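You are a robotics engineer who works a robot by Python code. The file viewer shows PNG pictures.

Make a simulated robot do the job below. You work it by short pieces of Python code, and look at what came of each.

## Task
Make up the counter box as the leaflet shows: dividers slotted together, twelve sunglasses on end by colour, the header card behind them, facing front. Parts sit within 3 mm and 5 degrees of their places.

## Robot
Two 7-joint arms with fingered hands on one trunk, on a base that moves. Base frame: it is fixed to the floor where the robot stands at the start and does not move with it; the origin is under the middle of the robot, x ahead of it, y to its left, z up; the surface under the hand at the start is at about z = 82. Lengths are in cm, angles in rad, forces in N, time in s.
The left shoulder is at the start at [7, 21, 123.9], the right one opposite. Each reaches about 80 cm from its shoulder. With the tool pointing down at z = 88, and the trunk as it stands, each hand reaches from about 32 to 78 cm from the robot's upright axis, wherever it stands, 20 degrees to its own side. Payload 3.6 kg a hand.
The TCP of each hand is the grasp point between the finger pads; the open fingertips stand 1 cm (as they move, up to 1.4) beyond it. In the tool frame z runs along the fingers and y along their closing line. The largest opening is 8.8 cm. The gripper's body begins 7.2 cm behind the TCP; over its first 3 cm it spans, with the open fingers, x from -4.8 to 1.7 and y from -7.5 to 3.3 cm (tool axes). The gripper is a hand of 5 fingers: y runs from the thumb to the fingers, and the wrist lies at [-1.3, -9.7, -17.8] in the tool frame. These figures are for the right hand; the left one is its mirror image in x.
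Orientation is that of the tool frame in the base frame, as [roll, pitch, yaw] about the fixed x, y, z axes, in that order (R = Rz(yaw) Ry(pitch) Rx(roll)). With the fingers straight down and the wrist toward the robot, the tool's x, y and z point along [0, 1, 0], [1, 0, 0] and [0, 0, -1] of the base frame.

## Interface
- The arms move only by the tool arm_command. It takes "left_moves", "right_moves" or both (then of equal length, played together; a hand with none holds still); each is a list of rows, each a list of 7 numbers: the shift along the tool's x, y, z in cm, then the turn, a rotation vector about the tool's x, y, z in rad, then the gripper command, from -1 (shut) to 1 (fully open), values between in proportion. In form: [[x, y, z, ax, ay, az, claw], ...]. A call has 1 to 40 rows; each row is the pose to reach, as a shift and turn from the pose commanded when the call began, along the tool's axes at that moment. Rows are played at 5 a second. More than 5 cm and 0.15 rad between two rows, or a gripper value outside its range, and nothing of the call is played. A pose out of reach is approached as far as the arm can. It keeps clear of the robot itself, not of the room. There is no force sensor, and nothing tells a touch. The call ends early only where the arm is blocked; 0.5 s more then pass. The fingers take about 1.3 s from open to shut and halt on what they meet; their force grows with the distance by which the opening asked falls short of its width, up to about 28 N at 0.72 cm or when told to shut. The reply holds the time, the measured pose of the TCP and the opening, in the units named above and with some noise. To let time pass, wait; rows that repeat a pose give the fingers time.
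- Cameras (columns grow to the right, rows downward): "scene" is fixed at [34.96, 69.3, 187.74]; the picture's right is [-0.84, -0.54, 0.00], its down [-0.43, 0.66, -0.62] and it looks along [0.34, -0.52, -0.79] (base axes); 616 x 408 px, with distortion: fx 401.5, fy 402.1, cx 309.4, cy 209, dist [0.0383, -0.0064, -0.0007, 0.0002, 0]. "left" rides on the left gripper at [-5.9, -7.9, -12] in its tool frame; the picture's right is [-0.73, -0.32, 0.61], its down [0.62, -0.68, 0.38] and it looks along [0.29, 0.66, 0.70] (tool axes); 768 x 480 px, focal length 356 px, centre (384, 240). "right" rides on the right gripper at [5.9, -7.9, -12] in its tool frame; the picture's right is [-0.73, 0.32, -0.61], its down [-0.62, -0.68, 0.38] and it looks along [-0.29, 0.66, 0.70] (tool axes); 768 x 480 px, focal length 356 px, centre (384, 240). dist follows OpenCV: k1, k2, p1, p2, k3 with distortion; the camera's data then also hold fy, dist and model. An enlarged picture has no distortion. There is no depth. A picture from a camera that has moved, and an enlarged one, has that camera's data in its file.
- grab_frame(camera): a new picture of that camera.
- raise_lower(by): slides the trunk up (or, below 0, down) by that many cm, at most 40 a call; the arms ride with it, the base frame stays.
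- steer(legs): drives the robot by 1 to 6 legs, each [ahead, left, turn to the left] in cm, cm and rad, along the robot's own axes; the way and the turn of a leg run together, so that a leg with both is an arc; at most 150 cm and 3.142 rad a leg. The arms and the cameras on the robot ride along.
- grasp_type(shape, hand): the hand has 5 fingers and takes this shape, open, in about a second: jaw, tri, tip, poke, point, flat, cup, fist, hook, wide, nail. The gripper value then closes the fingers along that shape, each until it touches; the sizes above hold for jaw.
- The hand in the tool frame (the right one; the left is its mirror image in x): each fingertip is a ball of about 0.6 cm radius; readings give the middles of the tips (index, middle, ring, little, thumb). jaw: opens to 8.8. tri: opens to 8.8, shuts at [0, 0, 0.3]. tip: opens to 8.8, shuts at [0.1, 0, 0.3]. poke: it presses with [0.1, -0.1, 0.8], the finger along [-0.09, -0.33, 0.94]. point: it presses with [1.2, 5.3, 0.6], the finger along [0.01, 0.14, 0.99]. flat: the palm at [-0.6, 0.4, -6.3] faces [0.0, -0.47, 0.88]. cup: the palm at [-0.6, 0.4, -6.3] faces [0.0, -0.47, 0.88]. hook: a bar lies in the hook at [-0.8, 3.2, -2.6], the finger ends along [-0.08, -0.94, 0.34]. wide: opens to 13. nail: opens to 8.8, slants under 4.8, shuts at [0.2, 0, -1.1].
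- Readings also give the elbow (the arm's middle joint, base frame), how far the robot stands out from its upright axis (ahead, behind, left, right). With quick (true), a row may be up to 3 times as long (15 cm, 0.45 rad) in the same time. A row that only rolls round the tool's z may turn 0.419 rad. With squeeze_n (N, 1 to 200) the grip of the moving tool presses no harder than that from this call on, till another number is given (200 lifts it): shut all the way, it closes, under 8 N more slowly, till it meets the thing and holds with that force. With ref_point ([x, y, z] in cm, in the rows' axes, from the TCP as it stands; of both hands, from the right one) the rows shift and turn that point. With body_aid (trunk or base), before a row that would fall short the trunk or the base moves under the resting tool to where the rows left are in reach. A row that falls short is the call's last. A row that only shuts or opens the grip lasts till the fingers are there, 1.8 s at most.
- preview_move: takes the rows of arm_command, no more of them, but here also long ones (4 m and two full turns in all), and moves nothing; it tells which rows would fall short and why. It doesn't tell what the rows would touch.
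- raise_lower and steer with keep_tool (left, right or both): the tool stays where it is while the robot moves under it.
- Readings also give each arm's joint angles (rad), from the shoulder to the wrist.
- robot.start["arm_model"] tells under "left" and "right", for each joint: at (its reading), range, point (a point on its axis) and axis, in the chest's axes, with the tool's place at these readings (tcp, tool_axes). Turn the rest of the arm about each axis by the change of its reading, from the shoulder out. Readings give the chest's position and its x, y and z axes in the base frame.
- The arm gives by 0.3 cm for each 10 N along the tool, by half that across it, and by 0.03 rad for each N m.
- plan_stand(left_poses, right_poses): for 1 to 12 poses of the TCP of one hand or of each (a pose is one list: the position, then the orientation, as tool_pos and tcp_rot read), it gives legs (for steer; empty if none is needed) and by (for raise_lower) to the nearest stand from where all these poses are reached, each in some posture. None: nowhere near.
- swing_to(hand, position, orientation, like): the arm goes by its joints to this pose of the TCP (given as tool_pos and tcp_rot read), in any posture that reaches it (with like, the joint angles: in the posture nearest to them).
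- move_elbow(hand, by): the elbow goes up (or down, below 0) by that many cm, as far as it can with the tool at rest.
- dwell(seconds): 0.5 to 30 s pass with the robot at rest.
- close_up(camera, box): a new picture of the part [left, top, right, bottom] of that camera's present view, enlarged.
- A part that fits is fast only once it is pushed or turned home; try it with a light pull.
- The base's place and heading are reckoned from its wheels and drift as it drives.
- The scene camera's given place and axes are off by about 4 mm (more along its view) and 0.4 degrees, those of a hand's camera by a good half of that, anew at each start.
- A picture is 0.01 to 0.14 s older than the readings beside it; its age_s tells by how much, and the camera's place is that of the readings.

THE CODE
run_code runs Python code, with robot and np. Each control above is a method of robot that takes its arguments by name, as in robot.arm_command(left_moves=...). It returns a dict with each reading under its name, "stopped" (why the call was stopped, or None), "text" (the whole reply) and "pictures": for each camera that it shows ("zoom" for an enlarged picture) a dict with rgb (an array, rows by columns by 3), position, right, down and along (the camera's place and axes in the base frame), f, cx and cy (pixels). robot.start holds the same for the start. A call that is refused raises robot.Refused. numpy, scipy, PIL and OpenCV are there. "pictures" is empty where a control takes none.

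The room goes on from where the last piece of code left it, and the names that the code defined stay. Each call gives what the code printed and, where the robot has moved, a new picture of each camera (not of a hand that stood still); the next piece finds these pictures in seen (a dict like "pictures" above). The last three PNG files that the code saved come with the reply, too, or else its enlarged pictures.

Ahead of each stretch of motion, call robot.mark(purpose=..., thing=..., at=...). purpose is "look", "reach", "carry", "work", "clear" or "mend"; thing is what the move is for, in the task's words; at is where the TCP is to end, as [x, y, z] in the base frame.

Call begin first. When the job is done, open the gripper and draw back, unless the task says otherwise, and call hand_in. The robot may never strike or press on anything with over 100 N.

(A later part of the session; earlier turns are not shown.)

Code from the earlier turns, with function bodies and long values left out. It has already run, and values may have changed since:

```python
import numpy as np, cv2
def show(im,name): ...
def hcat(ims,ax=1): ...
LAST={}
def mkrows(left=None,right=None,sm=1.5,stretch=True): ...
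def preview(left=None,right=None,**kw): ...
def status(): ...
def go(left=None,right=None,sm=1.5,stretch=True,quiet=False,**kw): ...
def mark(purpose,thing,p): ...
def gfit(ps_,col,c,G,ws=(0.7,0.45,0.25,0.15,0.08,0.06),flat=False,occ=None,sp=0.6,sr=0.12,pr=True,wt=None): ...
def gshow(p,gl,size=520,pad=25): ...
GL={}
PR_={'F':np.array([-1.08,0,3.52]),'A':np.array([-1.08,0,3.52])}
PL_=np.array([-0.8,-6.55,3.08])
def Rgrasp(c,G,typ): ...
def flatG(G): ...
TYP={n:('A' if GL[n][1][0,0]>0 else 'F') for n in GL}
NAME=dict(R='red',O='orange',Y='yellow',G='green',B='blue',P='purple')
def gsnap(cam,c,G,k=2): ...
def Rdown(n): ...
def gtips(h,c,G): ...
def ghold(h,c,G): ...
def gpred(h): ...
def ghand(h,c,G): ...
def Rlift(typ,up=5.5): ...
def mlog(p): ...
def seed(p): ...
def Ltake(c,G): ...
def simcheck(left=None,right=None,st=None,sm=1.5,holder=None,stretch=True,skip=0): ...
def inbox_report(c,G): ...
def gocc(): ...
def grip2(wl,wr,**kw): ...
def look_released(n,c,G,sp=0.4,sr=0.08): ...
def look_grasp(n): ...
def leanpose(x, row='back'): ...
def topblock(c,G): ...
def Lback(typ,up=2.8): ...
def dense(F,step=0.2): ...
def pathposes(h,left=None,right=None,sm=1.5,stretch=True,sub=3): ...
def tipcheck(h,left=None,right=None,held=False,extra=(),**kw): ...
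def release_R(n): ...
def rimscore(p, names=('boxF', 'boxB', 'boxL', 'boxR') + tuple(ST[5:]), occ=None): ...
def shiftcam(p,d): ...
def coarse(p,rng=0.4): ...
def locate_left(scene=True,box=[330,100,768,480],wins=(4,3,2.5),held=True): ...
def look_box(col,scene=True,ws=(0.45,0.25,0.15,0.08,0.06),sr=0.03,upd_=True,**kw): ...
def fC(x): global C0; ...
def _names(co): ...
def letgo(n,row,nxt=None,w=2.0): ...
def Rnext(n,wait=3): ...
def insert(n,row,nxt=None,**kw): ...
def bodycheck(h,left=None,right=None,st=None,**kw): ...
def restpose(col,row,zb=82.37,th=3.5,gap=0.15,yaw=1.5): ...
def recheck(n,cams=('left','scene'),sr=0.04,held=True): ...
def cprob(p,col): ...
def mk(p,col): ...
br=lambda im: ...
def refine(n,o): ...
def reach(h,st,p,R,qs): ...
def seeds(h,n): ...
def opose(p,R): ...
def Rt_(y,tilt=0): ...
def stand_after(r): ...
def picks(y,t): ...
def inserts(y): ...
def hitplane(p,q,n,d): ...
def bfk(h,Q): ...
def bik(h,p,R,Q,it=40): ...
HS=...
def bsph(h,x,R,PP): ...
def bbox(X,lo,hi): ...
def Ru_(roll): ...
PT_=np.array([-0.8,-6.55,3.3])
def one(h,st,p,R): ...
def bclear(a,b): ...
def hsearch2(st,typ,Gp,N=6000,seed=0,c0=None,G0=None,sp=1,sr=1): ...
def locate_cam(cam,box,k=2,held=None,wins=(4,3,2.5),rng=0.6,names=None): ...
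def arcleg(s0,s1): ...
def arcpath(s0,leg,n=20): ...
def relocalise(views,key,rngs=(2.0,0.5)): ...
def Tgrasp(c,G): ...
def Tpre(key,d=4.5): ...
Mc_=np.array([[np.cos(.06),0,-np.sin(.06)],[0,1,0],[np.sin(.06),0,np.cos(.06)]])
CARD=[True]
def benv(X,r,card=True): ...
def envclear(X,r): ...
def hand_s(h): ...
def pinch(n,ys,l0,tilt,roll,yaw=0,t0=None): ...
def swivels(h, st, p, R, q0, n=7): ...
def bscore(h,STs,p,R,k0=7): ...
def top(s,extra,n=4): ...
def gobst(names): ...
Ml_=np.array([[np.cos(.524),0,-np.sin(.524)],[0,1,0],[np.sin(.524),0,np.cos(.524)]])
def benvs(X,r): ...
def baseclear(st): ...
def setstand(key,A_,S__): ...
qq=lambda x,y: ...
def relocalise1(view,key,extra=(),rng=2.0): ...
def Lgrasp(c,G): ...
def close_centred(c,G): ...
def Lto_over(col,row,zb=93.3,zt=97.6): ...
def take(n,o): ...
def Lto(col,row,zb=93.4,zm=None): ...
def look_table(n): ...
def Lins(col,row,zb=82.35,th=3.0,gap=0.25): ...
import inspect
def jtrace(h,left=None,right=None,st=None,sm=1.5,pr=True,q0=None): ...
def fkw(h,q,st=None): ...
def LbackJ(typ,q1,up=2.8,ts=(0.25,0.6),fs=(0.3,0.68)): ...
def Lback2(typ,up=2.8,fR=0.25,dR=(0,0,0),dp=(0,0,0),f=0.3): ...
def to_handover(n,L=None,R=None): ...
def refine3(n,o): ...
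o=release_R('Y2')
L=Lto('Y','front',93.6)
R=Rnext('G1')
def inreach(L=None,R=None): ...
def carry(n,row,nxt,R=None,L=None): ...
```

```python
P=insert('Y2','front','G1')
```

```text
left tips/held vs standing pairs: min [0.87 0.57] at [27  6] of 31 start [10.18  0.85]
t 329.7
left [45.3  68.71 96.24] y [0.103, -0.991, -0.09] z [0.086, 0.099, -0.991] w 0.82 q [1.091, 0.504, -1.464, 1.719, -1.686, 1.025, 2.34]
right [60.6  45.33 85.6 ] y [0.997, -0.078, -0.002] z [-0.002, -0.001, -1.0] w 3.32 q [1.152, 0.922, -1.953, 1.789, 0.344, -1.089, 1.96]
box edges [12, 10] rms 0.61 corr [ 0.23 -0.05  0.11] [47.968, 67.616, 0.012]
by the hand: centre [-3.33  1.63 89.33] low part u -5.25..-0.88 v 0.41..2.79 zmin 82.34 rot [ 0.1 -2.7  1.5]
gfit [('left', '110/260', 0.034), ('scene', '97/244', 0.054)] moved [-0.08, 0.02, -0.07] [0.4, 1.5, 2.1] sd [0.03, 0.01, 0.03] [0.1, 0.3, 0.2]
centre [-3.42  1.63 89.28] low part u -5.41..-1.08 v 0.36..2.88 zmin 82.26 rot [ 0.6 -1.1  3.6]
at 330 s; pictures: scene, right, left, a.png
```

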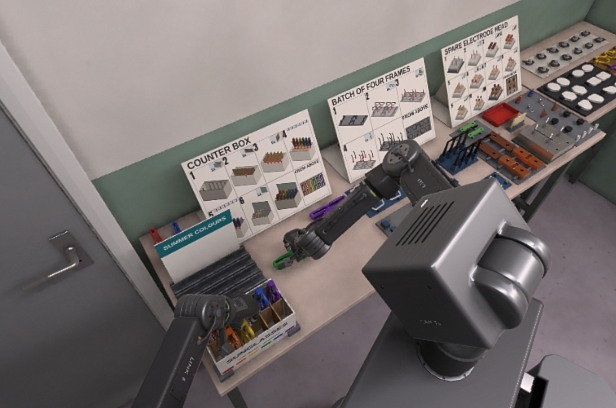

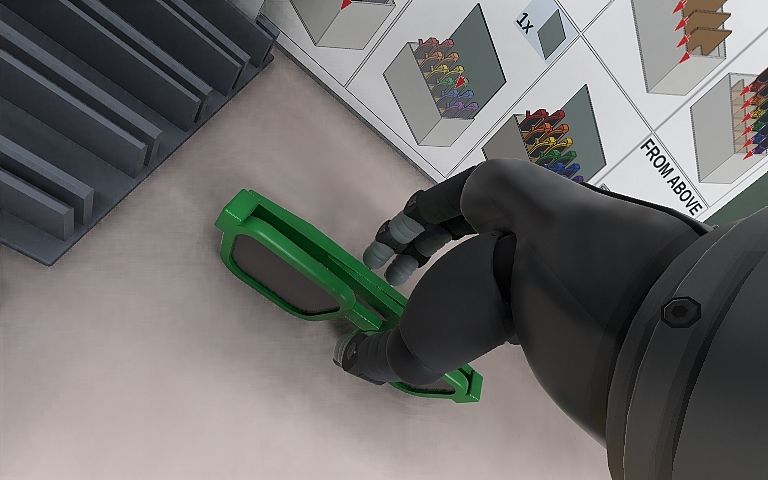

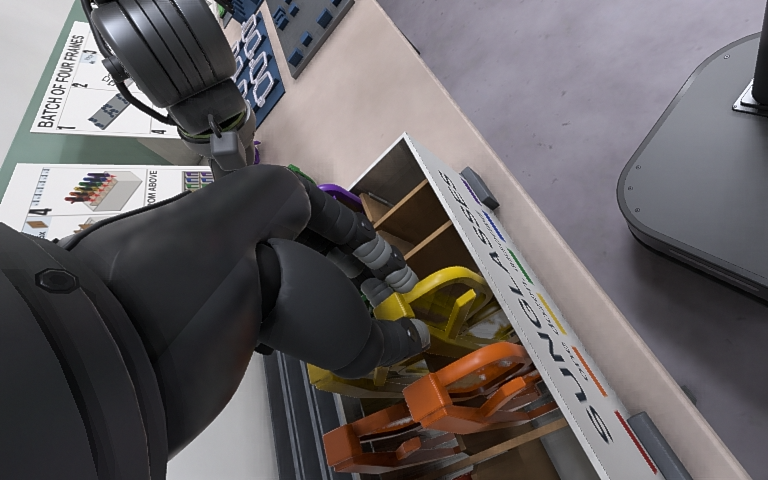

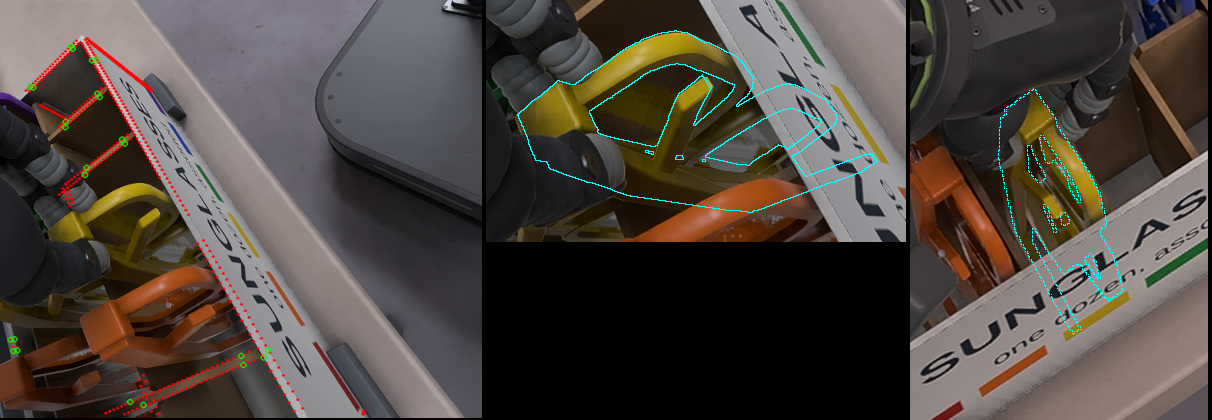

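```python
letgo('Y2','front','G1')
```

```text
t 331.4
left [45.3  68.65 96.25] y [0.105, -0.99, -0.09] z [0.087, 0.099, -0.991] w 1.83 q [1.091, 0.504, -1.464, 1.719, -1.686, 1.025, 2.34]
right [60.58 45.3  85.6 ] y [0.997, -0.078, -0.002] z [-0.002, -0.001, -1.0] w 1.74 q [1.152, 0.922, -1.953, 1.789, 0.342, -1.089, 1.962]
gfit [('left', '127/260', 0.034), ('scene', '104/238', 0.052)] moved [-0.04, -0.06, -0.1] [0.7, 1.8, 3.3] sd [0.03, 0.01, 0.02] [0.1, 0.3, 0.2]
centre [-3.41  1.71 89.24] low part u -5.35..-1.02 v 0.47..2.96 zmin 82.22 rot [ 0.8 -1.7  3.3]
top block [-2.36  1.13 96.28]
gfit [('right', '186/260', 0.028)] moved [-0.19, -0.08, 0.12] [1.7, -1.0, 1.2] sd [0.02, 0.01, 0.04] [0.3, 0.3, 0.2]
tips in glasses frame [[-2.64, -0.79, 2.92], [-2.91, 0.83, 3.05], [0.26, -0.16, 3.13]]
at 331 s; pictures: scene, right, left, a.png
```

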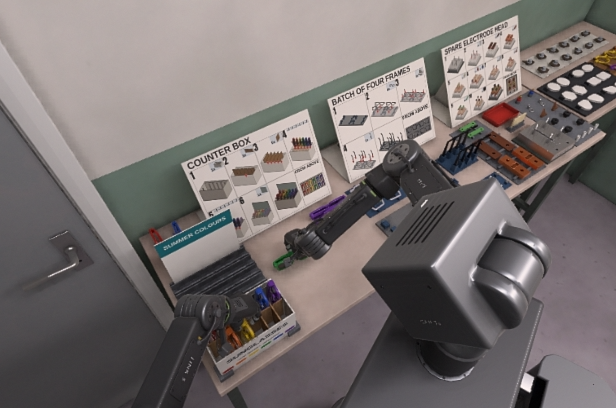

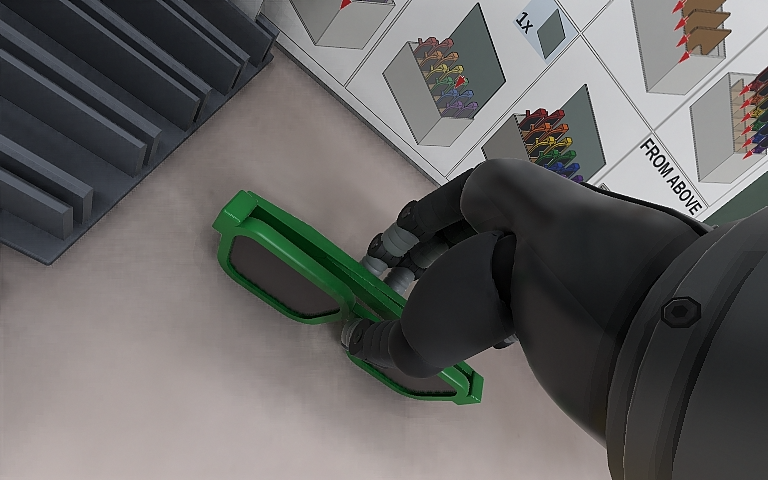

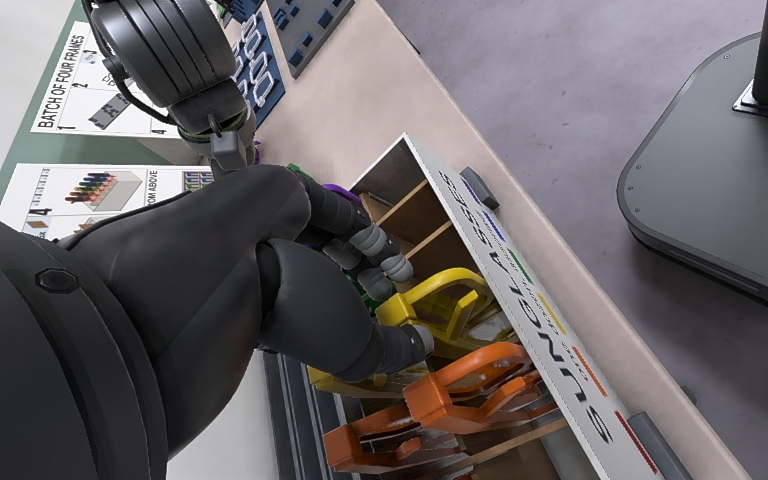

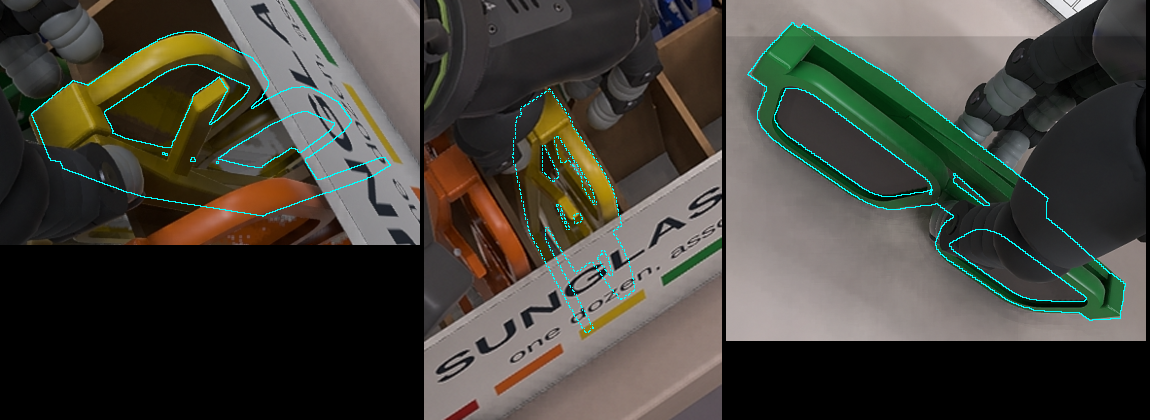

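```python
L=Lback('F');R=Rlift('F');_=jtrace('left',L,R);s=simcheck(L,R,holder='right');t_=tipcheck('left',L,R);preview(L,R)
```

```text
[ 1.18  0.51 -1.56  1.72 -1.62  0.96  2.35] 0.004 0.45
[ 1.26  0.51 -1.62  1.74 -1.56  0.93  2.36] 0.002 0.48
[ 1.32  0.49 -1.65  1.76 -1.5   0.9   2.29] 0.001 0.51
[ 1.35  0.46 -1.65  1.77 -1.43  0.88  2.18] 0.001 0.54
[ 1.37  0.43 -1.65  1.76 -1.36  0.86  2.05] 0.001 0.55
[ 1.38  0.4  -1.65  1.75 -1.3   0.85  1.91] 0.001 0.56
[ 1.38  0.36 -1.64  1.72 -1.23  0.86  1.76] 0.001 0.56
[ 1.38  0.32 -1.63  1.69 -1.16  0.87  1.61] 0.001 0.54
[ 1.39  0.28 -1.62  1.66 -1.09  0.89  1.46] 0.001 0.52
[ 1.4   0.24 -1.62  1.61 -1.02  0.92  1.31] 0.001 0.5
[ 1.41  0.19 -1.62  1.57 -0.96  0.94  1.17] 0.001 0.47
[ 1.43  0.17 -1.64  1.55 -0.91  0.94  1.11] 0.001 0.47
sim min [Lmarg Lenv Rmarg Renv self g-hand g-env] [0.45 1.83 0.23 2.79 8.72 3.15 0.  ] at [ 0  0  2  0  4 11  0] of 12
left tips/held vs standing pairs: min [0.12] at [0] of 37 start [0.12]
12 rows; every row is in reach
left fingertips at the last pose, as now bent (base frame): [[61.3, 29.4, 107.8], [61.6, 28.4, 108.7], [63.3, 30.9, 113.6], [63.5, 30.6, 114.7], [64.6, 29.8, 108.3]]
right fingertips at the last pose, as now bent (base frame): [[66.3, 24.0, 100.4], [66.7, 23.0, 99.3], [66.1, 17.7, 101.9], [66.3, 16.8, 101.5], [63.7, 22.6, 100.1]]
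at 331 s; pictures: scene
```

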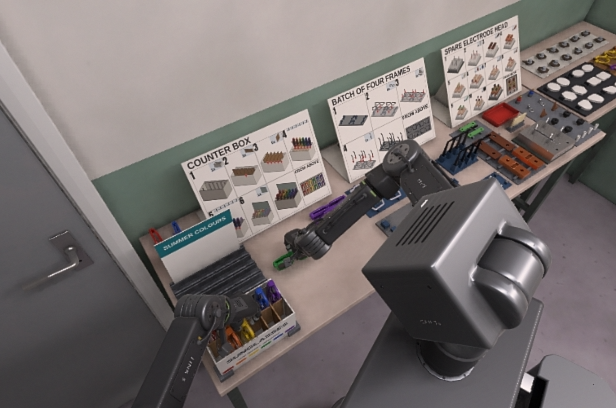

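```python
o=to_handover('G1');im=refine('G1',o);show(im,'b.png')
```

```text
sim min [Lmarg Lenv Rmarg Renv self g-hand g-env] [0.45 1.83 0.23 2.79 8.72 3.15 0.  ] at [ 0  0  2  0  4 11  0] of 12
left tips/held vs standing pairs: min [0.12] at [0] of 37 start [0.12]
t 334.6
left [ 47.2   52.11 108.67] y [-0.794, -0.608, 0.012] z [0.369, -0.498, -0.785] w 2.63 q [1.183, 0.159, -1.333, 1.566, -1.237, 1.166, 1.255]
right [ 51.56  46.75 100.12] y [0.791, 0.61, -0.042] z [-0.488, 0.589, -0.644] w 1.73 q [1.155, 1.429, -1.789, 1.937, 2.67, -0.38, -0.527]
gfit [('right', '172/260', 0.028)] moved [-0.01, -0.08, -0.03] [0.0, -1.7, 0.5] sd [0.01, 0.04, 0.03] [0.5, 0.2, 0.2]
gfit [('left', '153/260', 0.036)] moved [0.1, 0.41, 0.07] [-2.9, 0.4, -0.3] sd [0.02, 0.08, 0.06] [0.3, 0.2, 0.4]
L-R [0.09 0.34 0.04] off plan [-0.05 -0.17 -0.06] [-0.3 -1.9  0.7]
gfit [('left', '150/260', 0.035)] moved [-0.02, 0.15, 0.09] [-0.7, 0.5, 0.6] sd [0.02, 0.08, 0.06] [0.3, 0.2, 0.4]
top end: left [ 48.58  50.56 104.98] right [ 48.43  49.68 104.96]
at 335 s; pictures: scene, right, left, a.png, b.png
```

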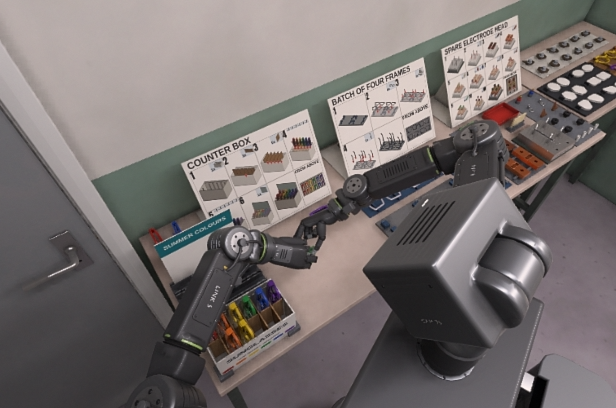

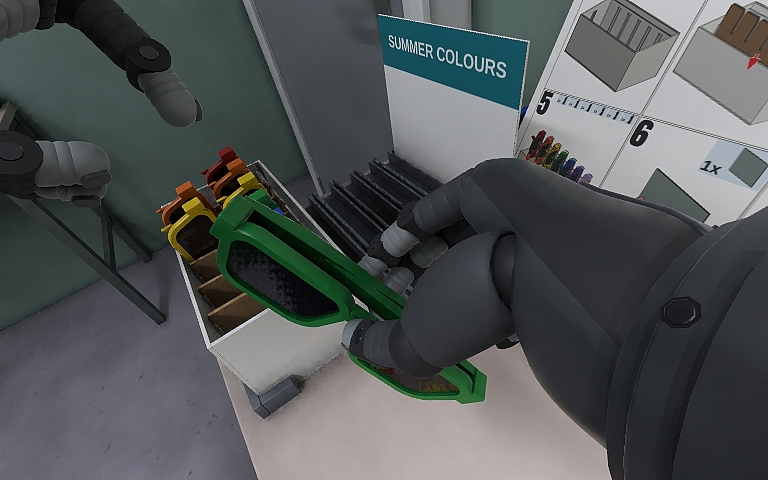

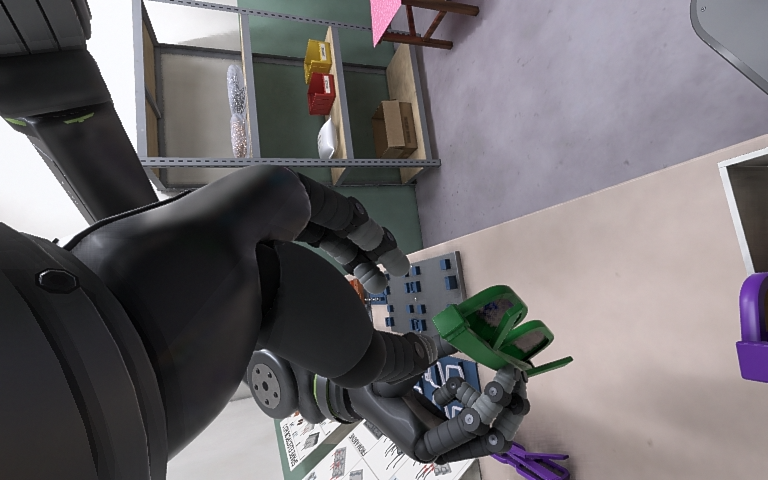

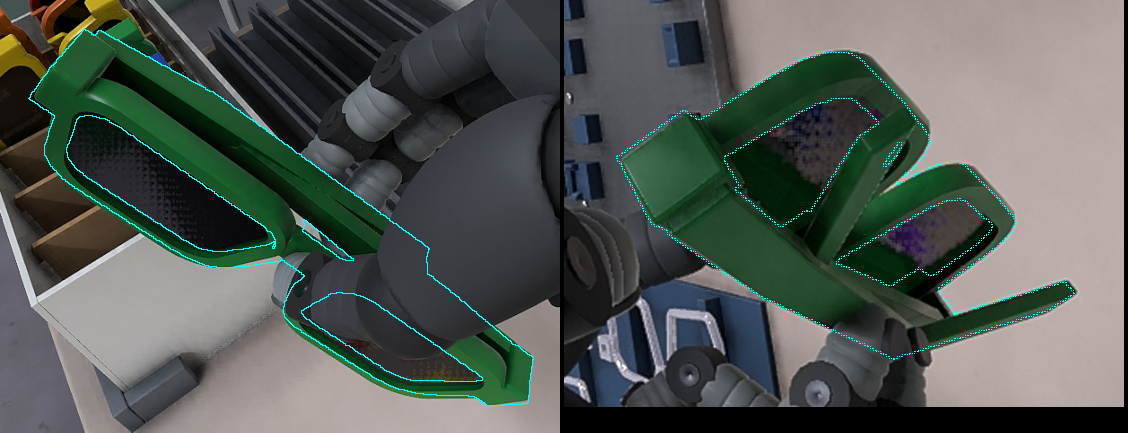

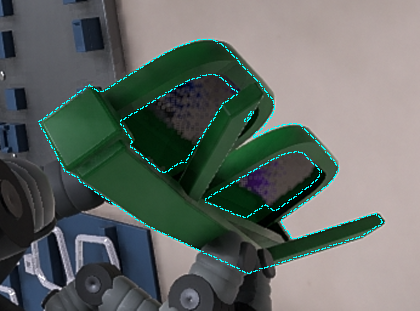

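```python
def refineJ(n,o):
    col=n[0];pl=gsnap('left',*o['left'],2);pl['hm']='half';pr=gsnap('right',*o['right'],2);pr['hm']='half';W_=(0.45,0.3,0.2,0.15,0.1,0.08,0.06)
    c,G,_=gfit([pl,pr],col,*o['right'],sp=0.4,sr=0.06,ws=W_);print('joint top end',(c+G@PL_).round(2));j=(c,G)
    c,G,_=gfit([pl],col,c,G,sp=0.1,sr=0.02,ws=W_[3:]);print('then left',(c+G@PL_).round(2))
    show(hcat([gshow(pl,[j],480),gshow(pr,[j],480),gshow(pl,[(c,G)],480)]),'a.png');return j,(c,G)
j,l_=refineJ('G1',o)
```

```text
gfit [('left', '87/260', 0.047), ('right', '118/260', 0.027)] moved [0.04, 0.17, -0.11] [-0.3, -1.5, -3.1] sd [0.01, 0.01, 0.01] [0.2, 0.1, 0.2]
joint top end [ 48.49  50.01 104.77]
gfit [('left', '148/260', 0.037)] moved [0.07, 0.12, 0.09] [-2.2, 1.7, 2.3] sd [0.02, 0.06, 0.04] [0.2, 0.2, 0.4]
then left [ 48.59  50.24 104.82]
at 335 s; pictures: a.png
```

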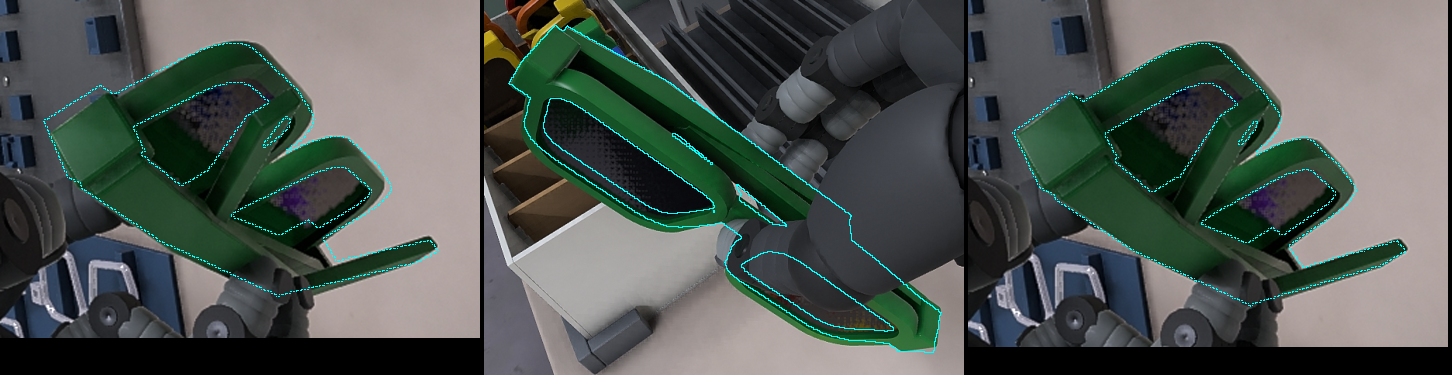

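```python
o['left']=l_;take('G1',o);print(gtips('left',*gpred('left')).round(2).tolist())
```

```text
gfit [('left', '151/260', 0.031)] moved [0.02, 0.3, 0.14] [-0.6, 0.8, 0.2] sd [0.01, 0.06, 0.04] [0.3, 0.3, 0.4]
off [-0.04 -0.23 -0.23]
w 1.0
[[0.6, -5.91, 2.3], [0.63, -5.99, 3.75], [-1.91, -6.05, 3.11]]
at 338 s; pictures: scene, left, 1164_zoom.png
```

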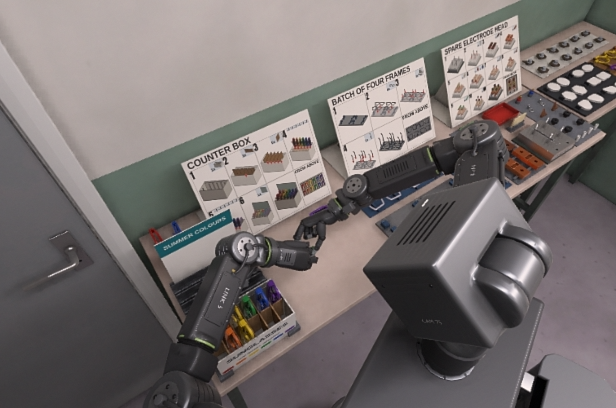

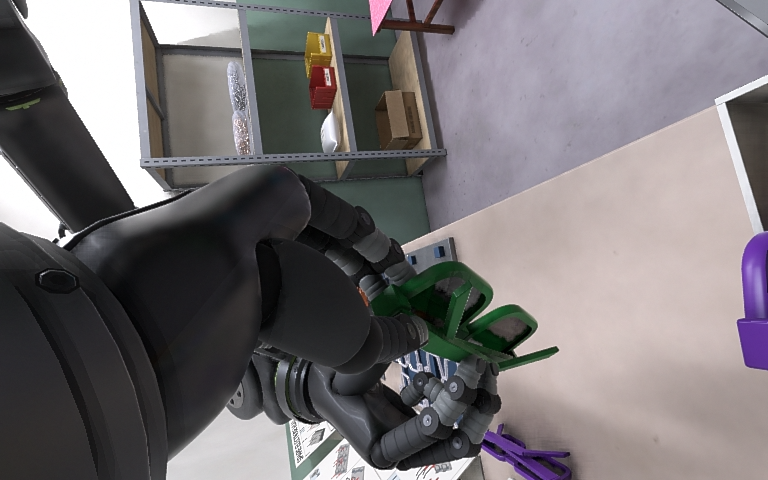

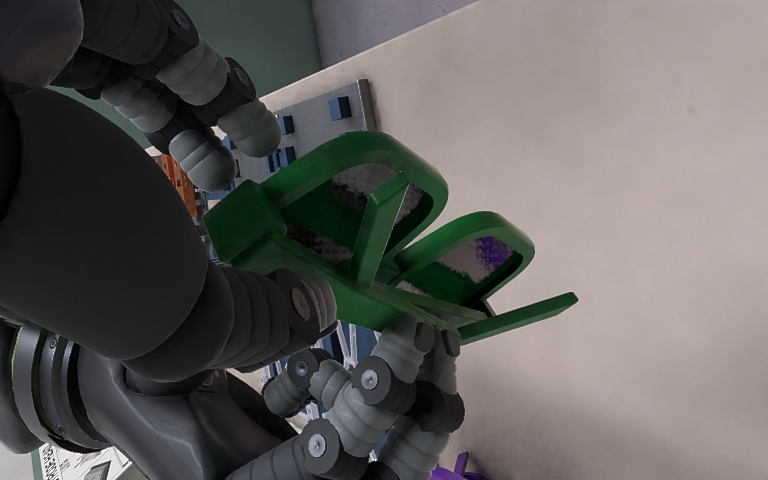

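```python
o=release_R('G1')
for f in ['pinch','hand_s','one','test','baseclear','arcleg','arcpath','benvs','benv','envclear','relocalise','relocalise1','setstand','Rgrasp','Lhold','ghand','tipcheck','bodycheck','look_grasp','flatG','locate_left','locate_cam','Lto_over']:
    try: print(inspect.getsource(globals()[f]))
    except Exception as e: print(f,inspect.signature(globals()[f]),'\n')
```

```text
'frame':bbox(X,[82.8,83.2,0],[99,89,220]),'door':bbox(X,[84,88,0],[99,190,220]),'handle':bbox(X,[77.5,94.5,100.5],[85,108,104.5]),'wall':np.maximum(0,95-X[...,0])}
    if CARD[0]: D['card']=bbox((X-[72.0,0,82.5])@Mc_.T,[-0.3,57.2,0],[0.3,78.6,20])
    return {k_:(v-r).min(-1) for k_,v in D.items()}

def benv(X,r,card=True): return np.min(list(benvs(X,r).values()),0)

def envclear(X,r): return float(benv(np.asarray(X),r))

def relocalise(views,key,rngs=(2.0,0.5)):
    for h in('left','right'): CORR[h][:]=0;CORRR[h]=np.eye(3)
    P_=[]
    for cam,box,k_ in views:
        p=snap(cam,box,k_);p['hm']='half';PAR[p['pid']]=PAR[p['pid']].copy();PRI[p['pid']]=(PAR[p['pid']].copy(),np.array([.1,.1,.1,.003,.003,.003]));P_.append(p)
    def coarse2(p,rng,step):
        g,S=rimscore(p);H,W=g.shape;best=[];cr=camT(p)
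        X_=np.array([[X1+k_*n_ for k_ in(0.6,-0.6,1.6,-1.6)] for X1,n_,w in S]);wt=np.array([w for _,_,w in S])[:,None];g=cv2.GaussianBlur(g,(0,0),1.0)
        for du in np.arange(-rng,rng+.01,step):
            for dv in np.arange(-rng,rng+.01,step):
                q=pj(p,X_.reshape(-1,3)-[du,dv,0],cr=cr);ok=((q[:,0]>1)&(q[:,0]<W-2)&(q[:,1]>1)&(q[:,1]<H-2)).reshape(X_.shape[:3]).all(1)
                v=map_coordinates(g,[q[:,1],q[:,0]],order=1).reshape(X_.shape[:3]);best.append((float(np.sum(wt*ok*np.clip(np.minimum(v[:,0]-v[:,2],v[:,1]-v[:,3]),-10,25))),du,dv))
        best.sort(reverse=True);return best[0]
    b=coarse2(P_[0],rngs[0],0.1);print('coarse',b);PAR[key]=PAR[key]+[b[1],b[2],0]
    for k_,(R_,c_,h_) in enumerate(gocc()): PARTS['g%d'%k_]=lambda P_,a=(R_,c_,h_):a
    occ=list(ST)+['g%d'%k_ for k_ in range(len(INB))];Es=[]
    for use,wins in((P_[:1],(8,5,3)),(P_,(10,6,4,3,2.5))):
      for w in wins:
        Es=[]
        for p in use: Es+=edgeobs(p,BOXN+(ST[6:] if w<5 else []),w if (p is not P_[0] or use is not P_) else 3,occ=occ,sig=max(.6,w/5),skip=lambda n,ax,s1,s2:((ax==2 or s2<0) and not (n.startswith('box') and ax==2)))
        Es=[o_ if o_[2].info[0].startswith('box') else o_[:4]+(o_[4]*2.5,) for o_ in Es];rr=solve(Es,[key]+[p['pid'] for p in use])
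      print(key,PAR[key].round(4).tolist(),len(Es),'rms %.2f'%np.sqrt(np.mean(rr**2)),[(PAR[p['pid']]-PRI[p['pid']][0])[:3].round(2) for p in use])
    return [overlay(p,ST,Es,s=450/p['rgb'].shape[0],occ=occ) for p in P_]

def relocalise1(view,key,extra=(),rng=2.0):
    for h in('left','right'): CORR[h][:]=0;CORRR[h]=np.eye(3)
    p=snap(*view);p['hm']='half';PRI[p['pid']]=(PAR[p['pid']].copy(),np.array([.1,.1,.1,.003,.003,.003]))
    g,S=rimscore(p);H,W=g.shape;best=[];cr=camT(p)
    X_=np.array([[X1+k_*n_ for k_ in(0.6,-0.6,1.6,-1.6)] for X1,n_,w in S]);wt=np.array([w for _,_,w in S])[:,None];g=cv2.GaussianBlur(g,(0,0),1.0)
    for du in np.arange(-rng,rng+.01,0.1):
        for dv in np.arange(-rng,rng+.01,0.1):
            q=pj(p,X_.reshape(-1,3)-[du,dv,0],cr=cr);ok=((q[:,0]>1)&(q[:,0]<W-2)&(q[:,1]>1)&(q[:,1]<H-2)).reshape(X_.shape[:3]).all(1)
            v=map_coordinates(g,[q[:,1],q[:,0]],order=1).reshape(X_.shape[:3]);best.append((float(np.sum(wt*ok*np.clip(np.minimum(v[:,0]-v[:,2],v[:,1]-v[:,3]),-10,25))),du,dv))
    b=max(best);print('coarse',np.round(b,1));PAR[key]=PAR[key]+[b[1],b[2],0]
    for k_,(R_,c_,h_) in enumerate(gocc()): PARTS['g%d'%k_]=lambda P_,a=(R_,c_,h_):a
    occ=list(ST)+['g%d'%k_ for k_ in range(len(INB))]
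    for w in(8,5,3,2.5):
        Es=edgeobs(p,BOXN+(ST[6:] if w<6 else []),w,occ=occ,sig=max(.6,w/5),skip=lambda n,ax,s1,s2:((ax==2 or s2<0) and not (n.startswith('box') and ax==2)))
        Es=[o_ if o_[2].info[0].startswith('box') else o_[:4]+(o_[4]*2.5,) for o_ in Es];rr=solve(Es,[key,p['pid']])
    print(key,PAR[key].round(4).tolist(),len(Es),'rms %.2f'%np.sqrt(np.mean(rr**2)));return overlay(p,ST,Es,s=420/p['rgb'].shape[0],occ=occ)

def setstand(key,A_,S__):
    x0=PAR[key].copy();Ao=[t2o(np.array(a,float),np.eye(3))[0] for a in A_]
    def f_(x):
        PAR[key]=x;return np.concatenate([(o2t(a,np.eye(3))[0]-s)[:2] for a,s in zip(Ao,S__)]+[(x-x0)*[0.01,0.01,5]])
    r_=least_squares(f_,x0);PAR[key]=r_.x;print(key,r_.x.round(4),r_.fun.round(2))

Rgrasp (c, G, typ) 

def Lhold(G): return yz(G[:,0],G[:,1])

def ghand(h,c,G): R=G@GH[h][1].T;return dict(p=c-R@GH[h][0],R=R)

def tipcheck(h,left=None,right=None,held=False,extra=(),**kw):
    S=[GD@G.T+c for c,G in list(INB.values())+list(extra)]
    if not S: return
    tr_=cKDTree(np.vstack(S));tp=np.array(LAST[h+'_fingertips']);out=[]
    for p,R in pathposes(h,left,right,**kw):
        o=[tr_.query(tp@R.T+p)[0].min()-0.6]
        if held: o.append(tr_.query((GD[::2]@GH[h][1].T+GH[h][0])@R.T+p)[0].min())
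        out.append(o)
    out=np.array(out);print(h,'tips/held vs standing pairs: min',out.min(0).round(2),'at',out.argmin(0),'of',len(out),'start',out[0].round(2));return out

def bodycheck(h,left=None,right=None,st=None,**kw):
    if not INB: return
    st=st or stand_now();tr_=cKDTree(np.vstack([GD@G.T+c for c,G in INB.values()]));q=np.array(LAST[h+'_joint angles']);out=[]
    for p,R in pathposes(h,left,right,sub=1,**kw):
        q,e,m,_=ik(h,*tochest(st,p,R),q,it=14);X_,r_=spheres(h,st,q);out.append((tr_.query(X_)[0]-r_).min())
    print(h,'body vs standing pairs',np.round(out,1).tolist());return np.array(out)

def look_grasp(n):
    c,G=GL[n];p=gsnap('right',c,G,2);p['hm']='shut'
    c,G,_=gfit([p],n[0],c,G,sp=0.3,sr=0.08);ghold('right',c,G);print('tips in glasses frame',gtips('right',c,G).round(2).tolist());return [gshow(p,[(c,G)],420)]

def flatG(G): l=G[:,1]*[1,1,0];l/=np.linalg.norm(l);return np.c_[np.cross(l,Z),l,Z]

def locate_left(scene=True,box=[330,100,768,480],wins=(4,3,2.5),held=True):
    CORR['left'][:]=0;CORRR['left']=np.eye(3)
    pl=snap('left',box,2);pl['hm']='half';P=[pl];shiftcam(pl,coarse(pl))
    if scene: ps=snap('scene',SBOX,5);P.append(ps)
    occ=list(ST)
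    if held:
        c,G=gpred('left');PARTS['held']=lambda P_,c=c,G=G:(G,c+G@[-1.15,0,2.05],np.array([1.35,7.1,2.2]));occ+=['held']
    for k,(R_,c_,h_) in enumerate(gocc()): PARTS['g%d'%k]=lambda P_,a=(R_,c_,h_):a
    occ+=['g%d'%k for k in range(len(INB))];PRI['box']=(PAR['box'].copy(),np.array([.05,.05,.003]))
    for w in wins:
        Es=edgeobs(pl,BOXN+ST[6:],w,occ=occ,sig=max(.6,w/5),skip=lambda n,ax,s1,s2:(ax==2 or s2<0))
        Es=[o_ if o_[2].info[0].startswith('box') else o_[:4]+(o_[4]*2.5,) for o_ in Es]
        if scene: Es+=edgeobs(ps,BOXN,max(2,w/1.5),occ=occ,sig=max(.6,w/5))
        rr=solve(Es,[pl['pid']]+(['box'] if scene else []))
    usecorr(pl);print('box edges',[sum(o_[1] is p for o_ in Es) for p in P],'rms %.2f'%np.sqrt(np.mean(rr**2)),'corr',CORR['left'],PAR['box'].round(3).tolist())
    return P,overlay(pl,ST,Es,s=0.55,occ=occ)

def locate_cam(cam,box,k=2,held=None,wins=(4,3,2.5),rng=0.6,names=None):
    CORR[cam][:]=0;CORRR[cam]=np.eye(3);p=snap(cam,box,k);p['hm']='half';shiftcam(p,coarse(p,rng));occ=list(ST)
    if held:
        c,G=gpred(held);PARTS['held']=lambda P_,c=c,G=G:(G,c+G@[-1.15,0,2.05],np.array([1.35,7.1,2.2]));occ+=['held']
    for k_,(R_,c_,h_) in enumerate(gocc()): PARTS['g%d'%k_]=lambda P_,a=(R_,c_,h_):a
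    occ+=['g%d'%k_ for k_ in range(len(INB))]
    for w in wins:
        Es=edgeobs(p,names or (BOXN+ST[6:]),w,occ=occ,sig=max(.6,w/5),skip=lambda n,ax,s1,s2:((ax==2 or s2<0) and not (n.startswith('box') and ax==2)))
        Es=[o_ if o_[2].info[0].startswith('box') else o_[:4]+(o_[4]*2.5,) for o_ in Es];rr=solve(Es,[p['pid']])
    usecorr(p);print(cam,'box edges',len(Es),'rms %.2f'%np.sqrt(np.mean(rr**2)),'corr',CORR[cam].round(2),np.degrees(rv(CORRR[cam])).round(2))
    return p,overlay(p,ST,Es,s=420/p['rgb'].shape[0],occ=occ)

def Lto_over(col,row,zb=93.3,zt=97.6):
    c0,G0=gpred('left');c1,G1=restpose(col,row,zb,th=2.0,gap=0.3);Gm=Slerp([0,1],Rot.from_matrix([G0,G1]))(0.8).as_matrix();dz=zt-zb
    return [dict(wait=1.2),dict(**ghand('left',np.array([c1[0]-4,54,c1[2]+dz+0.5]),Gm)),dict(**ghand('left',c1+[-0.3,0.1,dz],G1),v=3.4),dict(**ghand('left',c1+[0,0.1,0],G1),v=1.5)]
at 340 s; pictures: scene, right, a.png
```

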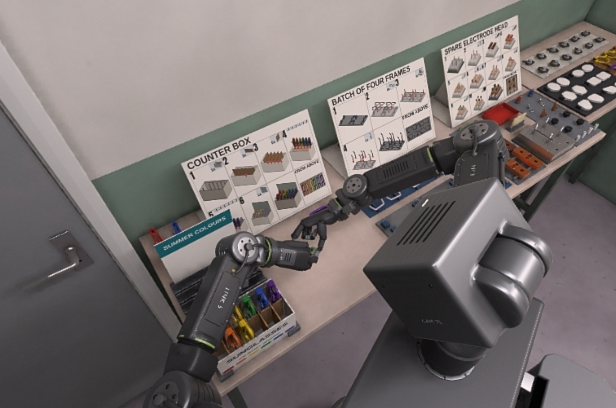

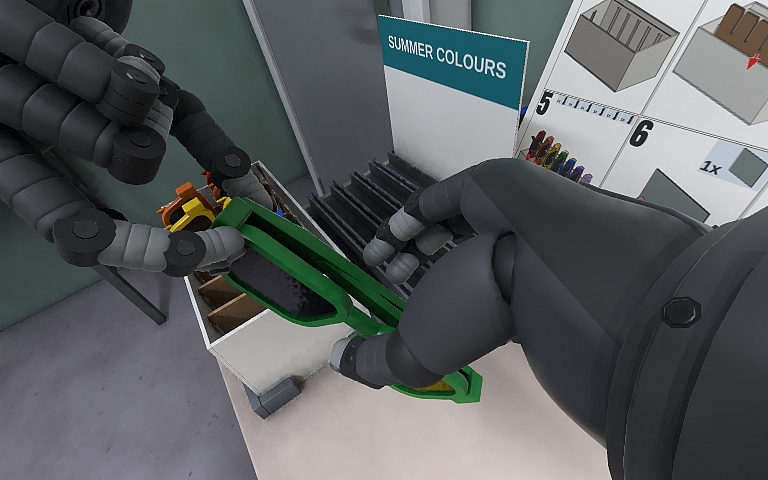

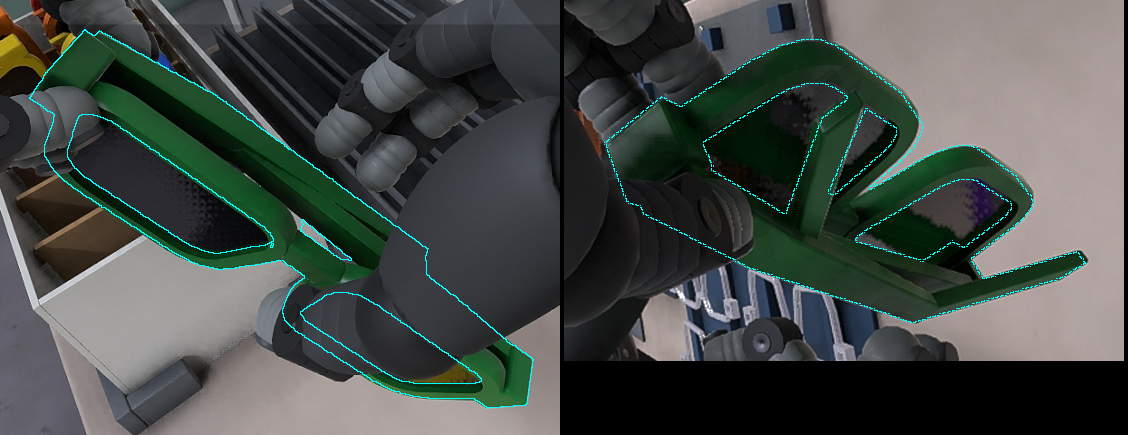

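```python
print(gtips('left',*gpred('left')).round(2).tolist(),LAST['left_width'])
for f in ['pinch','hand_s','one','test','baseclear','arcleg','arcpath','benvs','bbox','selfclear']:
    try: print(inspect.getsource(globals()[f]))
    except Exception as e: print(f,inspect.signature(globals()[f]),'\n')
print(PR_,PL_,PT_,HS,TYP,GL['R1'],GL['B2'],GL['P2'],Mc_,Ml_)
```

```text
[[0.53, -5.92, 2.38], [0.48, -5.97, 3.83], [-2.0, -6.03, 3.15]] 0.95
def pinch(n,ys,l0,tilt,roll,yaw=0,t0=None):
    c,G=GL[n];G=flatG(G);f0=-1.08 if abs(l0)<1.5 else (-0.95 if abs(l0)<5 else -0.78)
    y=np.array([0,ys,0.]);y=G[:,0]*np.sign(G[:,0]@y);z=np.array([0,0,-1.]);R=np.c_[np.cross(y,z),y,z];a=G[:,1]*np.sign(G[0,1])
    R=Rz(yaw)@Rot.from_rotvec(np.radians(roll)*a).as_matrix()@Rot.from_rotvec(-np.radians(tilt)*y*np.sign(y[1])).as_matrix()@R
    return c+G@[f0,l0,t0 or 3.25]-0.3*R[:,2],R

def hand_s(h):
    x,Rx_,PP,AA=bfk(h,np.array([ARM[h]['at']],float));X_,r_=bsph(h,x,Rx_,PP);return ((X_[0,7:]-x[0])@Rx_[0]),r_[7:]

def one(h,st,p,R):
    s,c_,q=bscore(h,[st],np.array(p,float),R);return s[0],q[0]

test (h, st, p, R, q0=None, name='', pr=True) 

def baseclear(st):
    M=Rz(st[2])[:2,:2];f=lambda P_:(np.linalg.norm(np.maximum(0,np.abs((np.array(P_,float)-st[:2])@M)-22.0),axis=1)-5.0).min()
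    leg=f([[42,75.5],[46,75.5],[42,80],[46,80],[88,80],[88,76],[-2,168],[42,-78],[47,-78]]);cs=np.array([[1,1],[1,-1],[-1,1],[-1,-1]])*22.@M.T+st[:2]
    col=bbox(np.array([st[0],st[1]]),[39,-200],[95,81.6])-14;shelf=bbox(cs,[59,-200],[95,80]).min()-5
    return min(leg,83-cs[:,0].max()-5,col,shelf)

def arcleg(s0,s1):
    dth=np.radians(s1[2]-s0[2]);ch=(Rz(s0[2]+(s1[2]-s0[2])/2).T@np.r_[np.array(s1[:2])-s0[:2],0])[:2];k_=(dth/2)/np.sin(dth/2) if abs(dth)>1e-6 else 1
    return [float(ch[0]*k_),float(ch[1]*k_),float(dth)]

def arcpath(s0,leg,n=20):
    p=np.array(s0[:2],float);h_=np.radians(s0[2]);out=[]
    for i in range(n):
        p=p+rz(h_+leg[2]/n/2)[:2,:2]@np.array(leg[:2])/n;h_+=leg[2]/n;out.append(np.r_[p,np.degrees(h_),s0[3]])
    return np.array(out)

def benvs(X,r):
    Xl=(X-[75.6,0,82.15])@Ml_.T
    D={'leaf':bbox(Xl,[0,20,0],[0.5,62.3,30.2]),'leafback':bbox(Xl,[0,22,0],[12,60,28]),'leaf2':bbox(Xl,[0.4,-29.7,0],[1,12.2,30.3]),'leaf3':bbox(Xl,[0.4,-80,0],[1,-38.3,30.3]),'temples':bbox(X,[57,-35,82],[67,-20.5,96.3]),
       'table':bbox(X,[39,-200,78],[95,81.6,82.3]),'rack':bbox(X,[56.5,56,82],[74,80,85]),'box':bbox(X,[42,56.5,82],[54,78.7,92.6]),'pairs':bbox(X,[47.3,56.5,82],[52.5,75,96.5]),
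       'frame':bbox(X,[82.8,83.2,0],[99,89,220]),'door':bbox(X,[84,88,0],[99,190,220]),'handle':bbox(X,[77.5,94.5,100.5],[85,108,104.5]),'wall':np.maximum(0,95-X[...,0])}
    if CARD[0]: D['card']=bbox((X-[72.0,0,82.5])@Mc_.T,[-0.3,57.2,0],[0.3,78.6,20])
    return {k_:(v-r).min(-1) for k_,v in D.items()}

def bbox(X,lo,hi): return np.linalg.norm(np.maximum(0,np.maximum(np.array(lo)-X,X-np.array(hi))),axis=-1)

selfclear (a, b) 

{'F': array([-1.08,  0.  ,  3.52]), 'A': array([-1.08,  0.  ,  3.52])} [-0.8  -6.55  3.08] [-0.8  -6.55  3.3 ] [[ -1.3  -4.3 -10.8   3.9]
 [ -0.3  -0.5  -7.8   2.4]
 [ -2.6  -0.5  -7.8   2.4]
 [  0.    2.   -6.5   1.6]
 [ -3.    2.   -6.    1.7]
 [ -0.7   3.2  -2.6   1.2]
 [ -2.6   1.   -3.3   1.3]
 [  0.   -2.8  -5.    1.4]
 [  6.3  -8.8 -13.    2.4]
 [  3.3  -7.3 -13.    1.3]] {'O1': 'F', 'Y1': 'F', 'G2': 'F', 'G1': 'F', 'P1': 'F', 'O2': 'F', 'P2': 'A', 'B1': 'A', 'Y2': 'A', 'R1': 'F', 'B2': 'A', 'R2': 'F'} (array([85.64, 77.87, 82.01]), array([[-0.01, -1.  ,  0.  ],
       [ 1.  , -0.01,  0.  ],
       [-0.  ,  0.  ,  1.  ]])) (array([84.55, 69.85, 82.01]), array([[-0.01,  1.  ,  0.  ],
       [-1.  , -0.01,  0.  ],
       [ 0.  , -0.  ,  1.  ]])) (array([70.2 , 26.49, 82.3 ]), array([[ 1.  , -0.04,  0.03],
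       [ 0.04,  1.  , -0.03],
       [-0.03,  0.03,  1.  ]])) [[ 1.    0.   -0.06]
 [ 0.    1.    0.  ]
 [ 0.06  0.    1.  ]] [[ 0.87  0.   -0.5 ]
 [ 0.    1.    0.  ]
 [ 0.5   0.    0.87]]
at 340 s; pictures: none, as the robot has not moved
```

```python
import time,itertools
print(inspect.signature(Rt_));print(Rt_([1,0,0],0))
def handclear(h,p,R):
    X_,r_=hand_s(h);D=benvs(X_@R.T+p,r_);k_=min(D,key=D.get);return round(float(D[k_]),1),k_
def insposes(col,zs=(82.37,93.6)):
    out=[]
    for z in zs:
        c,G=restpose(col,'front',z,th=3,gap=.25);out.append(Lgrasp(c,G))
    return out
Rcard=lambda s:np.c_[np.cross([s,0,0],[0,0,-1.]),[s,0,0],[0,0,-1.]]
REQ={'R1A':('right',[pinch('R1',+1,0,10,-5)]),'B2A':('right',[pinch('B2',-1,-0.2,5,20,t0=2.9)]),'B2F':('right',[pinch('B2',+1,0,10,-20)]),
 'insB':('left',insposes('B')),'insR':('left',insposes('R')),'insP':('left',insposes('P')),
 'P2A':('right',[Rgrasp(GL['P2'][0],flatG(GL['P2'][1]),'A')]),'P2F':('right',[Rgrasp(GL['P2'][0],flatG(GL['P2'][1]),'F')])}
for h in('left','right'):
    for s in(1,-1): REQ['card%s%+d'%(h[0],s)]=(h,[(np.array([73.1,67.9,101.5]),Rcard(s)),(np.array([53.3,67.7,112.5]),Rcard(s)),(np.array([53.3,67.7,101.5]),Rcard(s))])
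for k,(h,ps) in REQ.items(): print(k,[handclear(h,*p) for p in ps])
STs=np.array([s for s in itertools.product(np.arange(10,24,2.),np.arange(44,63,3.),np.arange(35,71,5.),(128,131,134,137)) if baseclear(np.array(s))>2.5]);print(len(STs))
t0=time.time();SC={}
for k,(h,ps) in REQ.items():
    CARD[0]=not k.startswith('card')
    SC[k]=np.min([bscore(h,STs,*p)[0] for p in ps],0);print(k,(SC[k]>0.15).sum(),SC[k].max().round(2),round(time.time()-t0))
CARD[0]=True
```

```text
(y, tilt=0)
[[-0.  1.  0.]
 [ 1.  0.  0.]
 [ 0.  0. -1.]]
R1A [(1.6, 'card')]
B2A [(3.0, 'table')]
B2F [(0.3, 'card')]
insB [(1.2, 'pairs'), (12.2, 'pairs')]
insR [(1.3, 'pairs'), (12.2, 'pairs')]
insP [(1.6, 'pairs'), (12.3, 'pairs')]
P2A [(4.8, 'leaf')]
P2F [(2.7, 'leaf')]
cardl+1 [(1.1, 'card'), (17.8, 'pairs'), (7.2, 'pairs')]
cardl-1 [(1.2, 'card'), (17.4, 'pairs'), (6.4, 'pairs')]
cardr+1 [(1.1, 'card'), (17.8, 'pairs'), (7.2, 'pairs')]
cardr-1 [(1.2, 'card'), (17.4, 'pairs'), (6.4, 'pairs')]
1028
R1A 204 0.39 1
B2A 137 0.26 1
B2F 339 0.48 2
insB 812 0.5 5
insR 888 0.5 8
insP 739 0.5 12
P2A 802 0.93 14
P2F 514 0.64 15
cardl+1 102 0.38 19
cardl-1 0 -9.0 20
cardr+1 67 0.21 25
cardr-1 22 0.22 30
at 340 s; pictures: none, as the robot has not moved
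```

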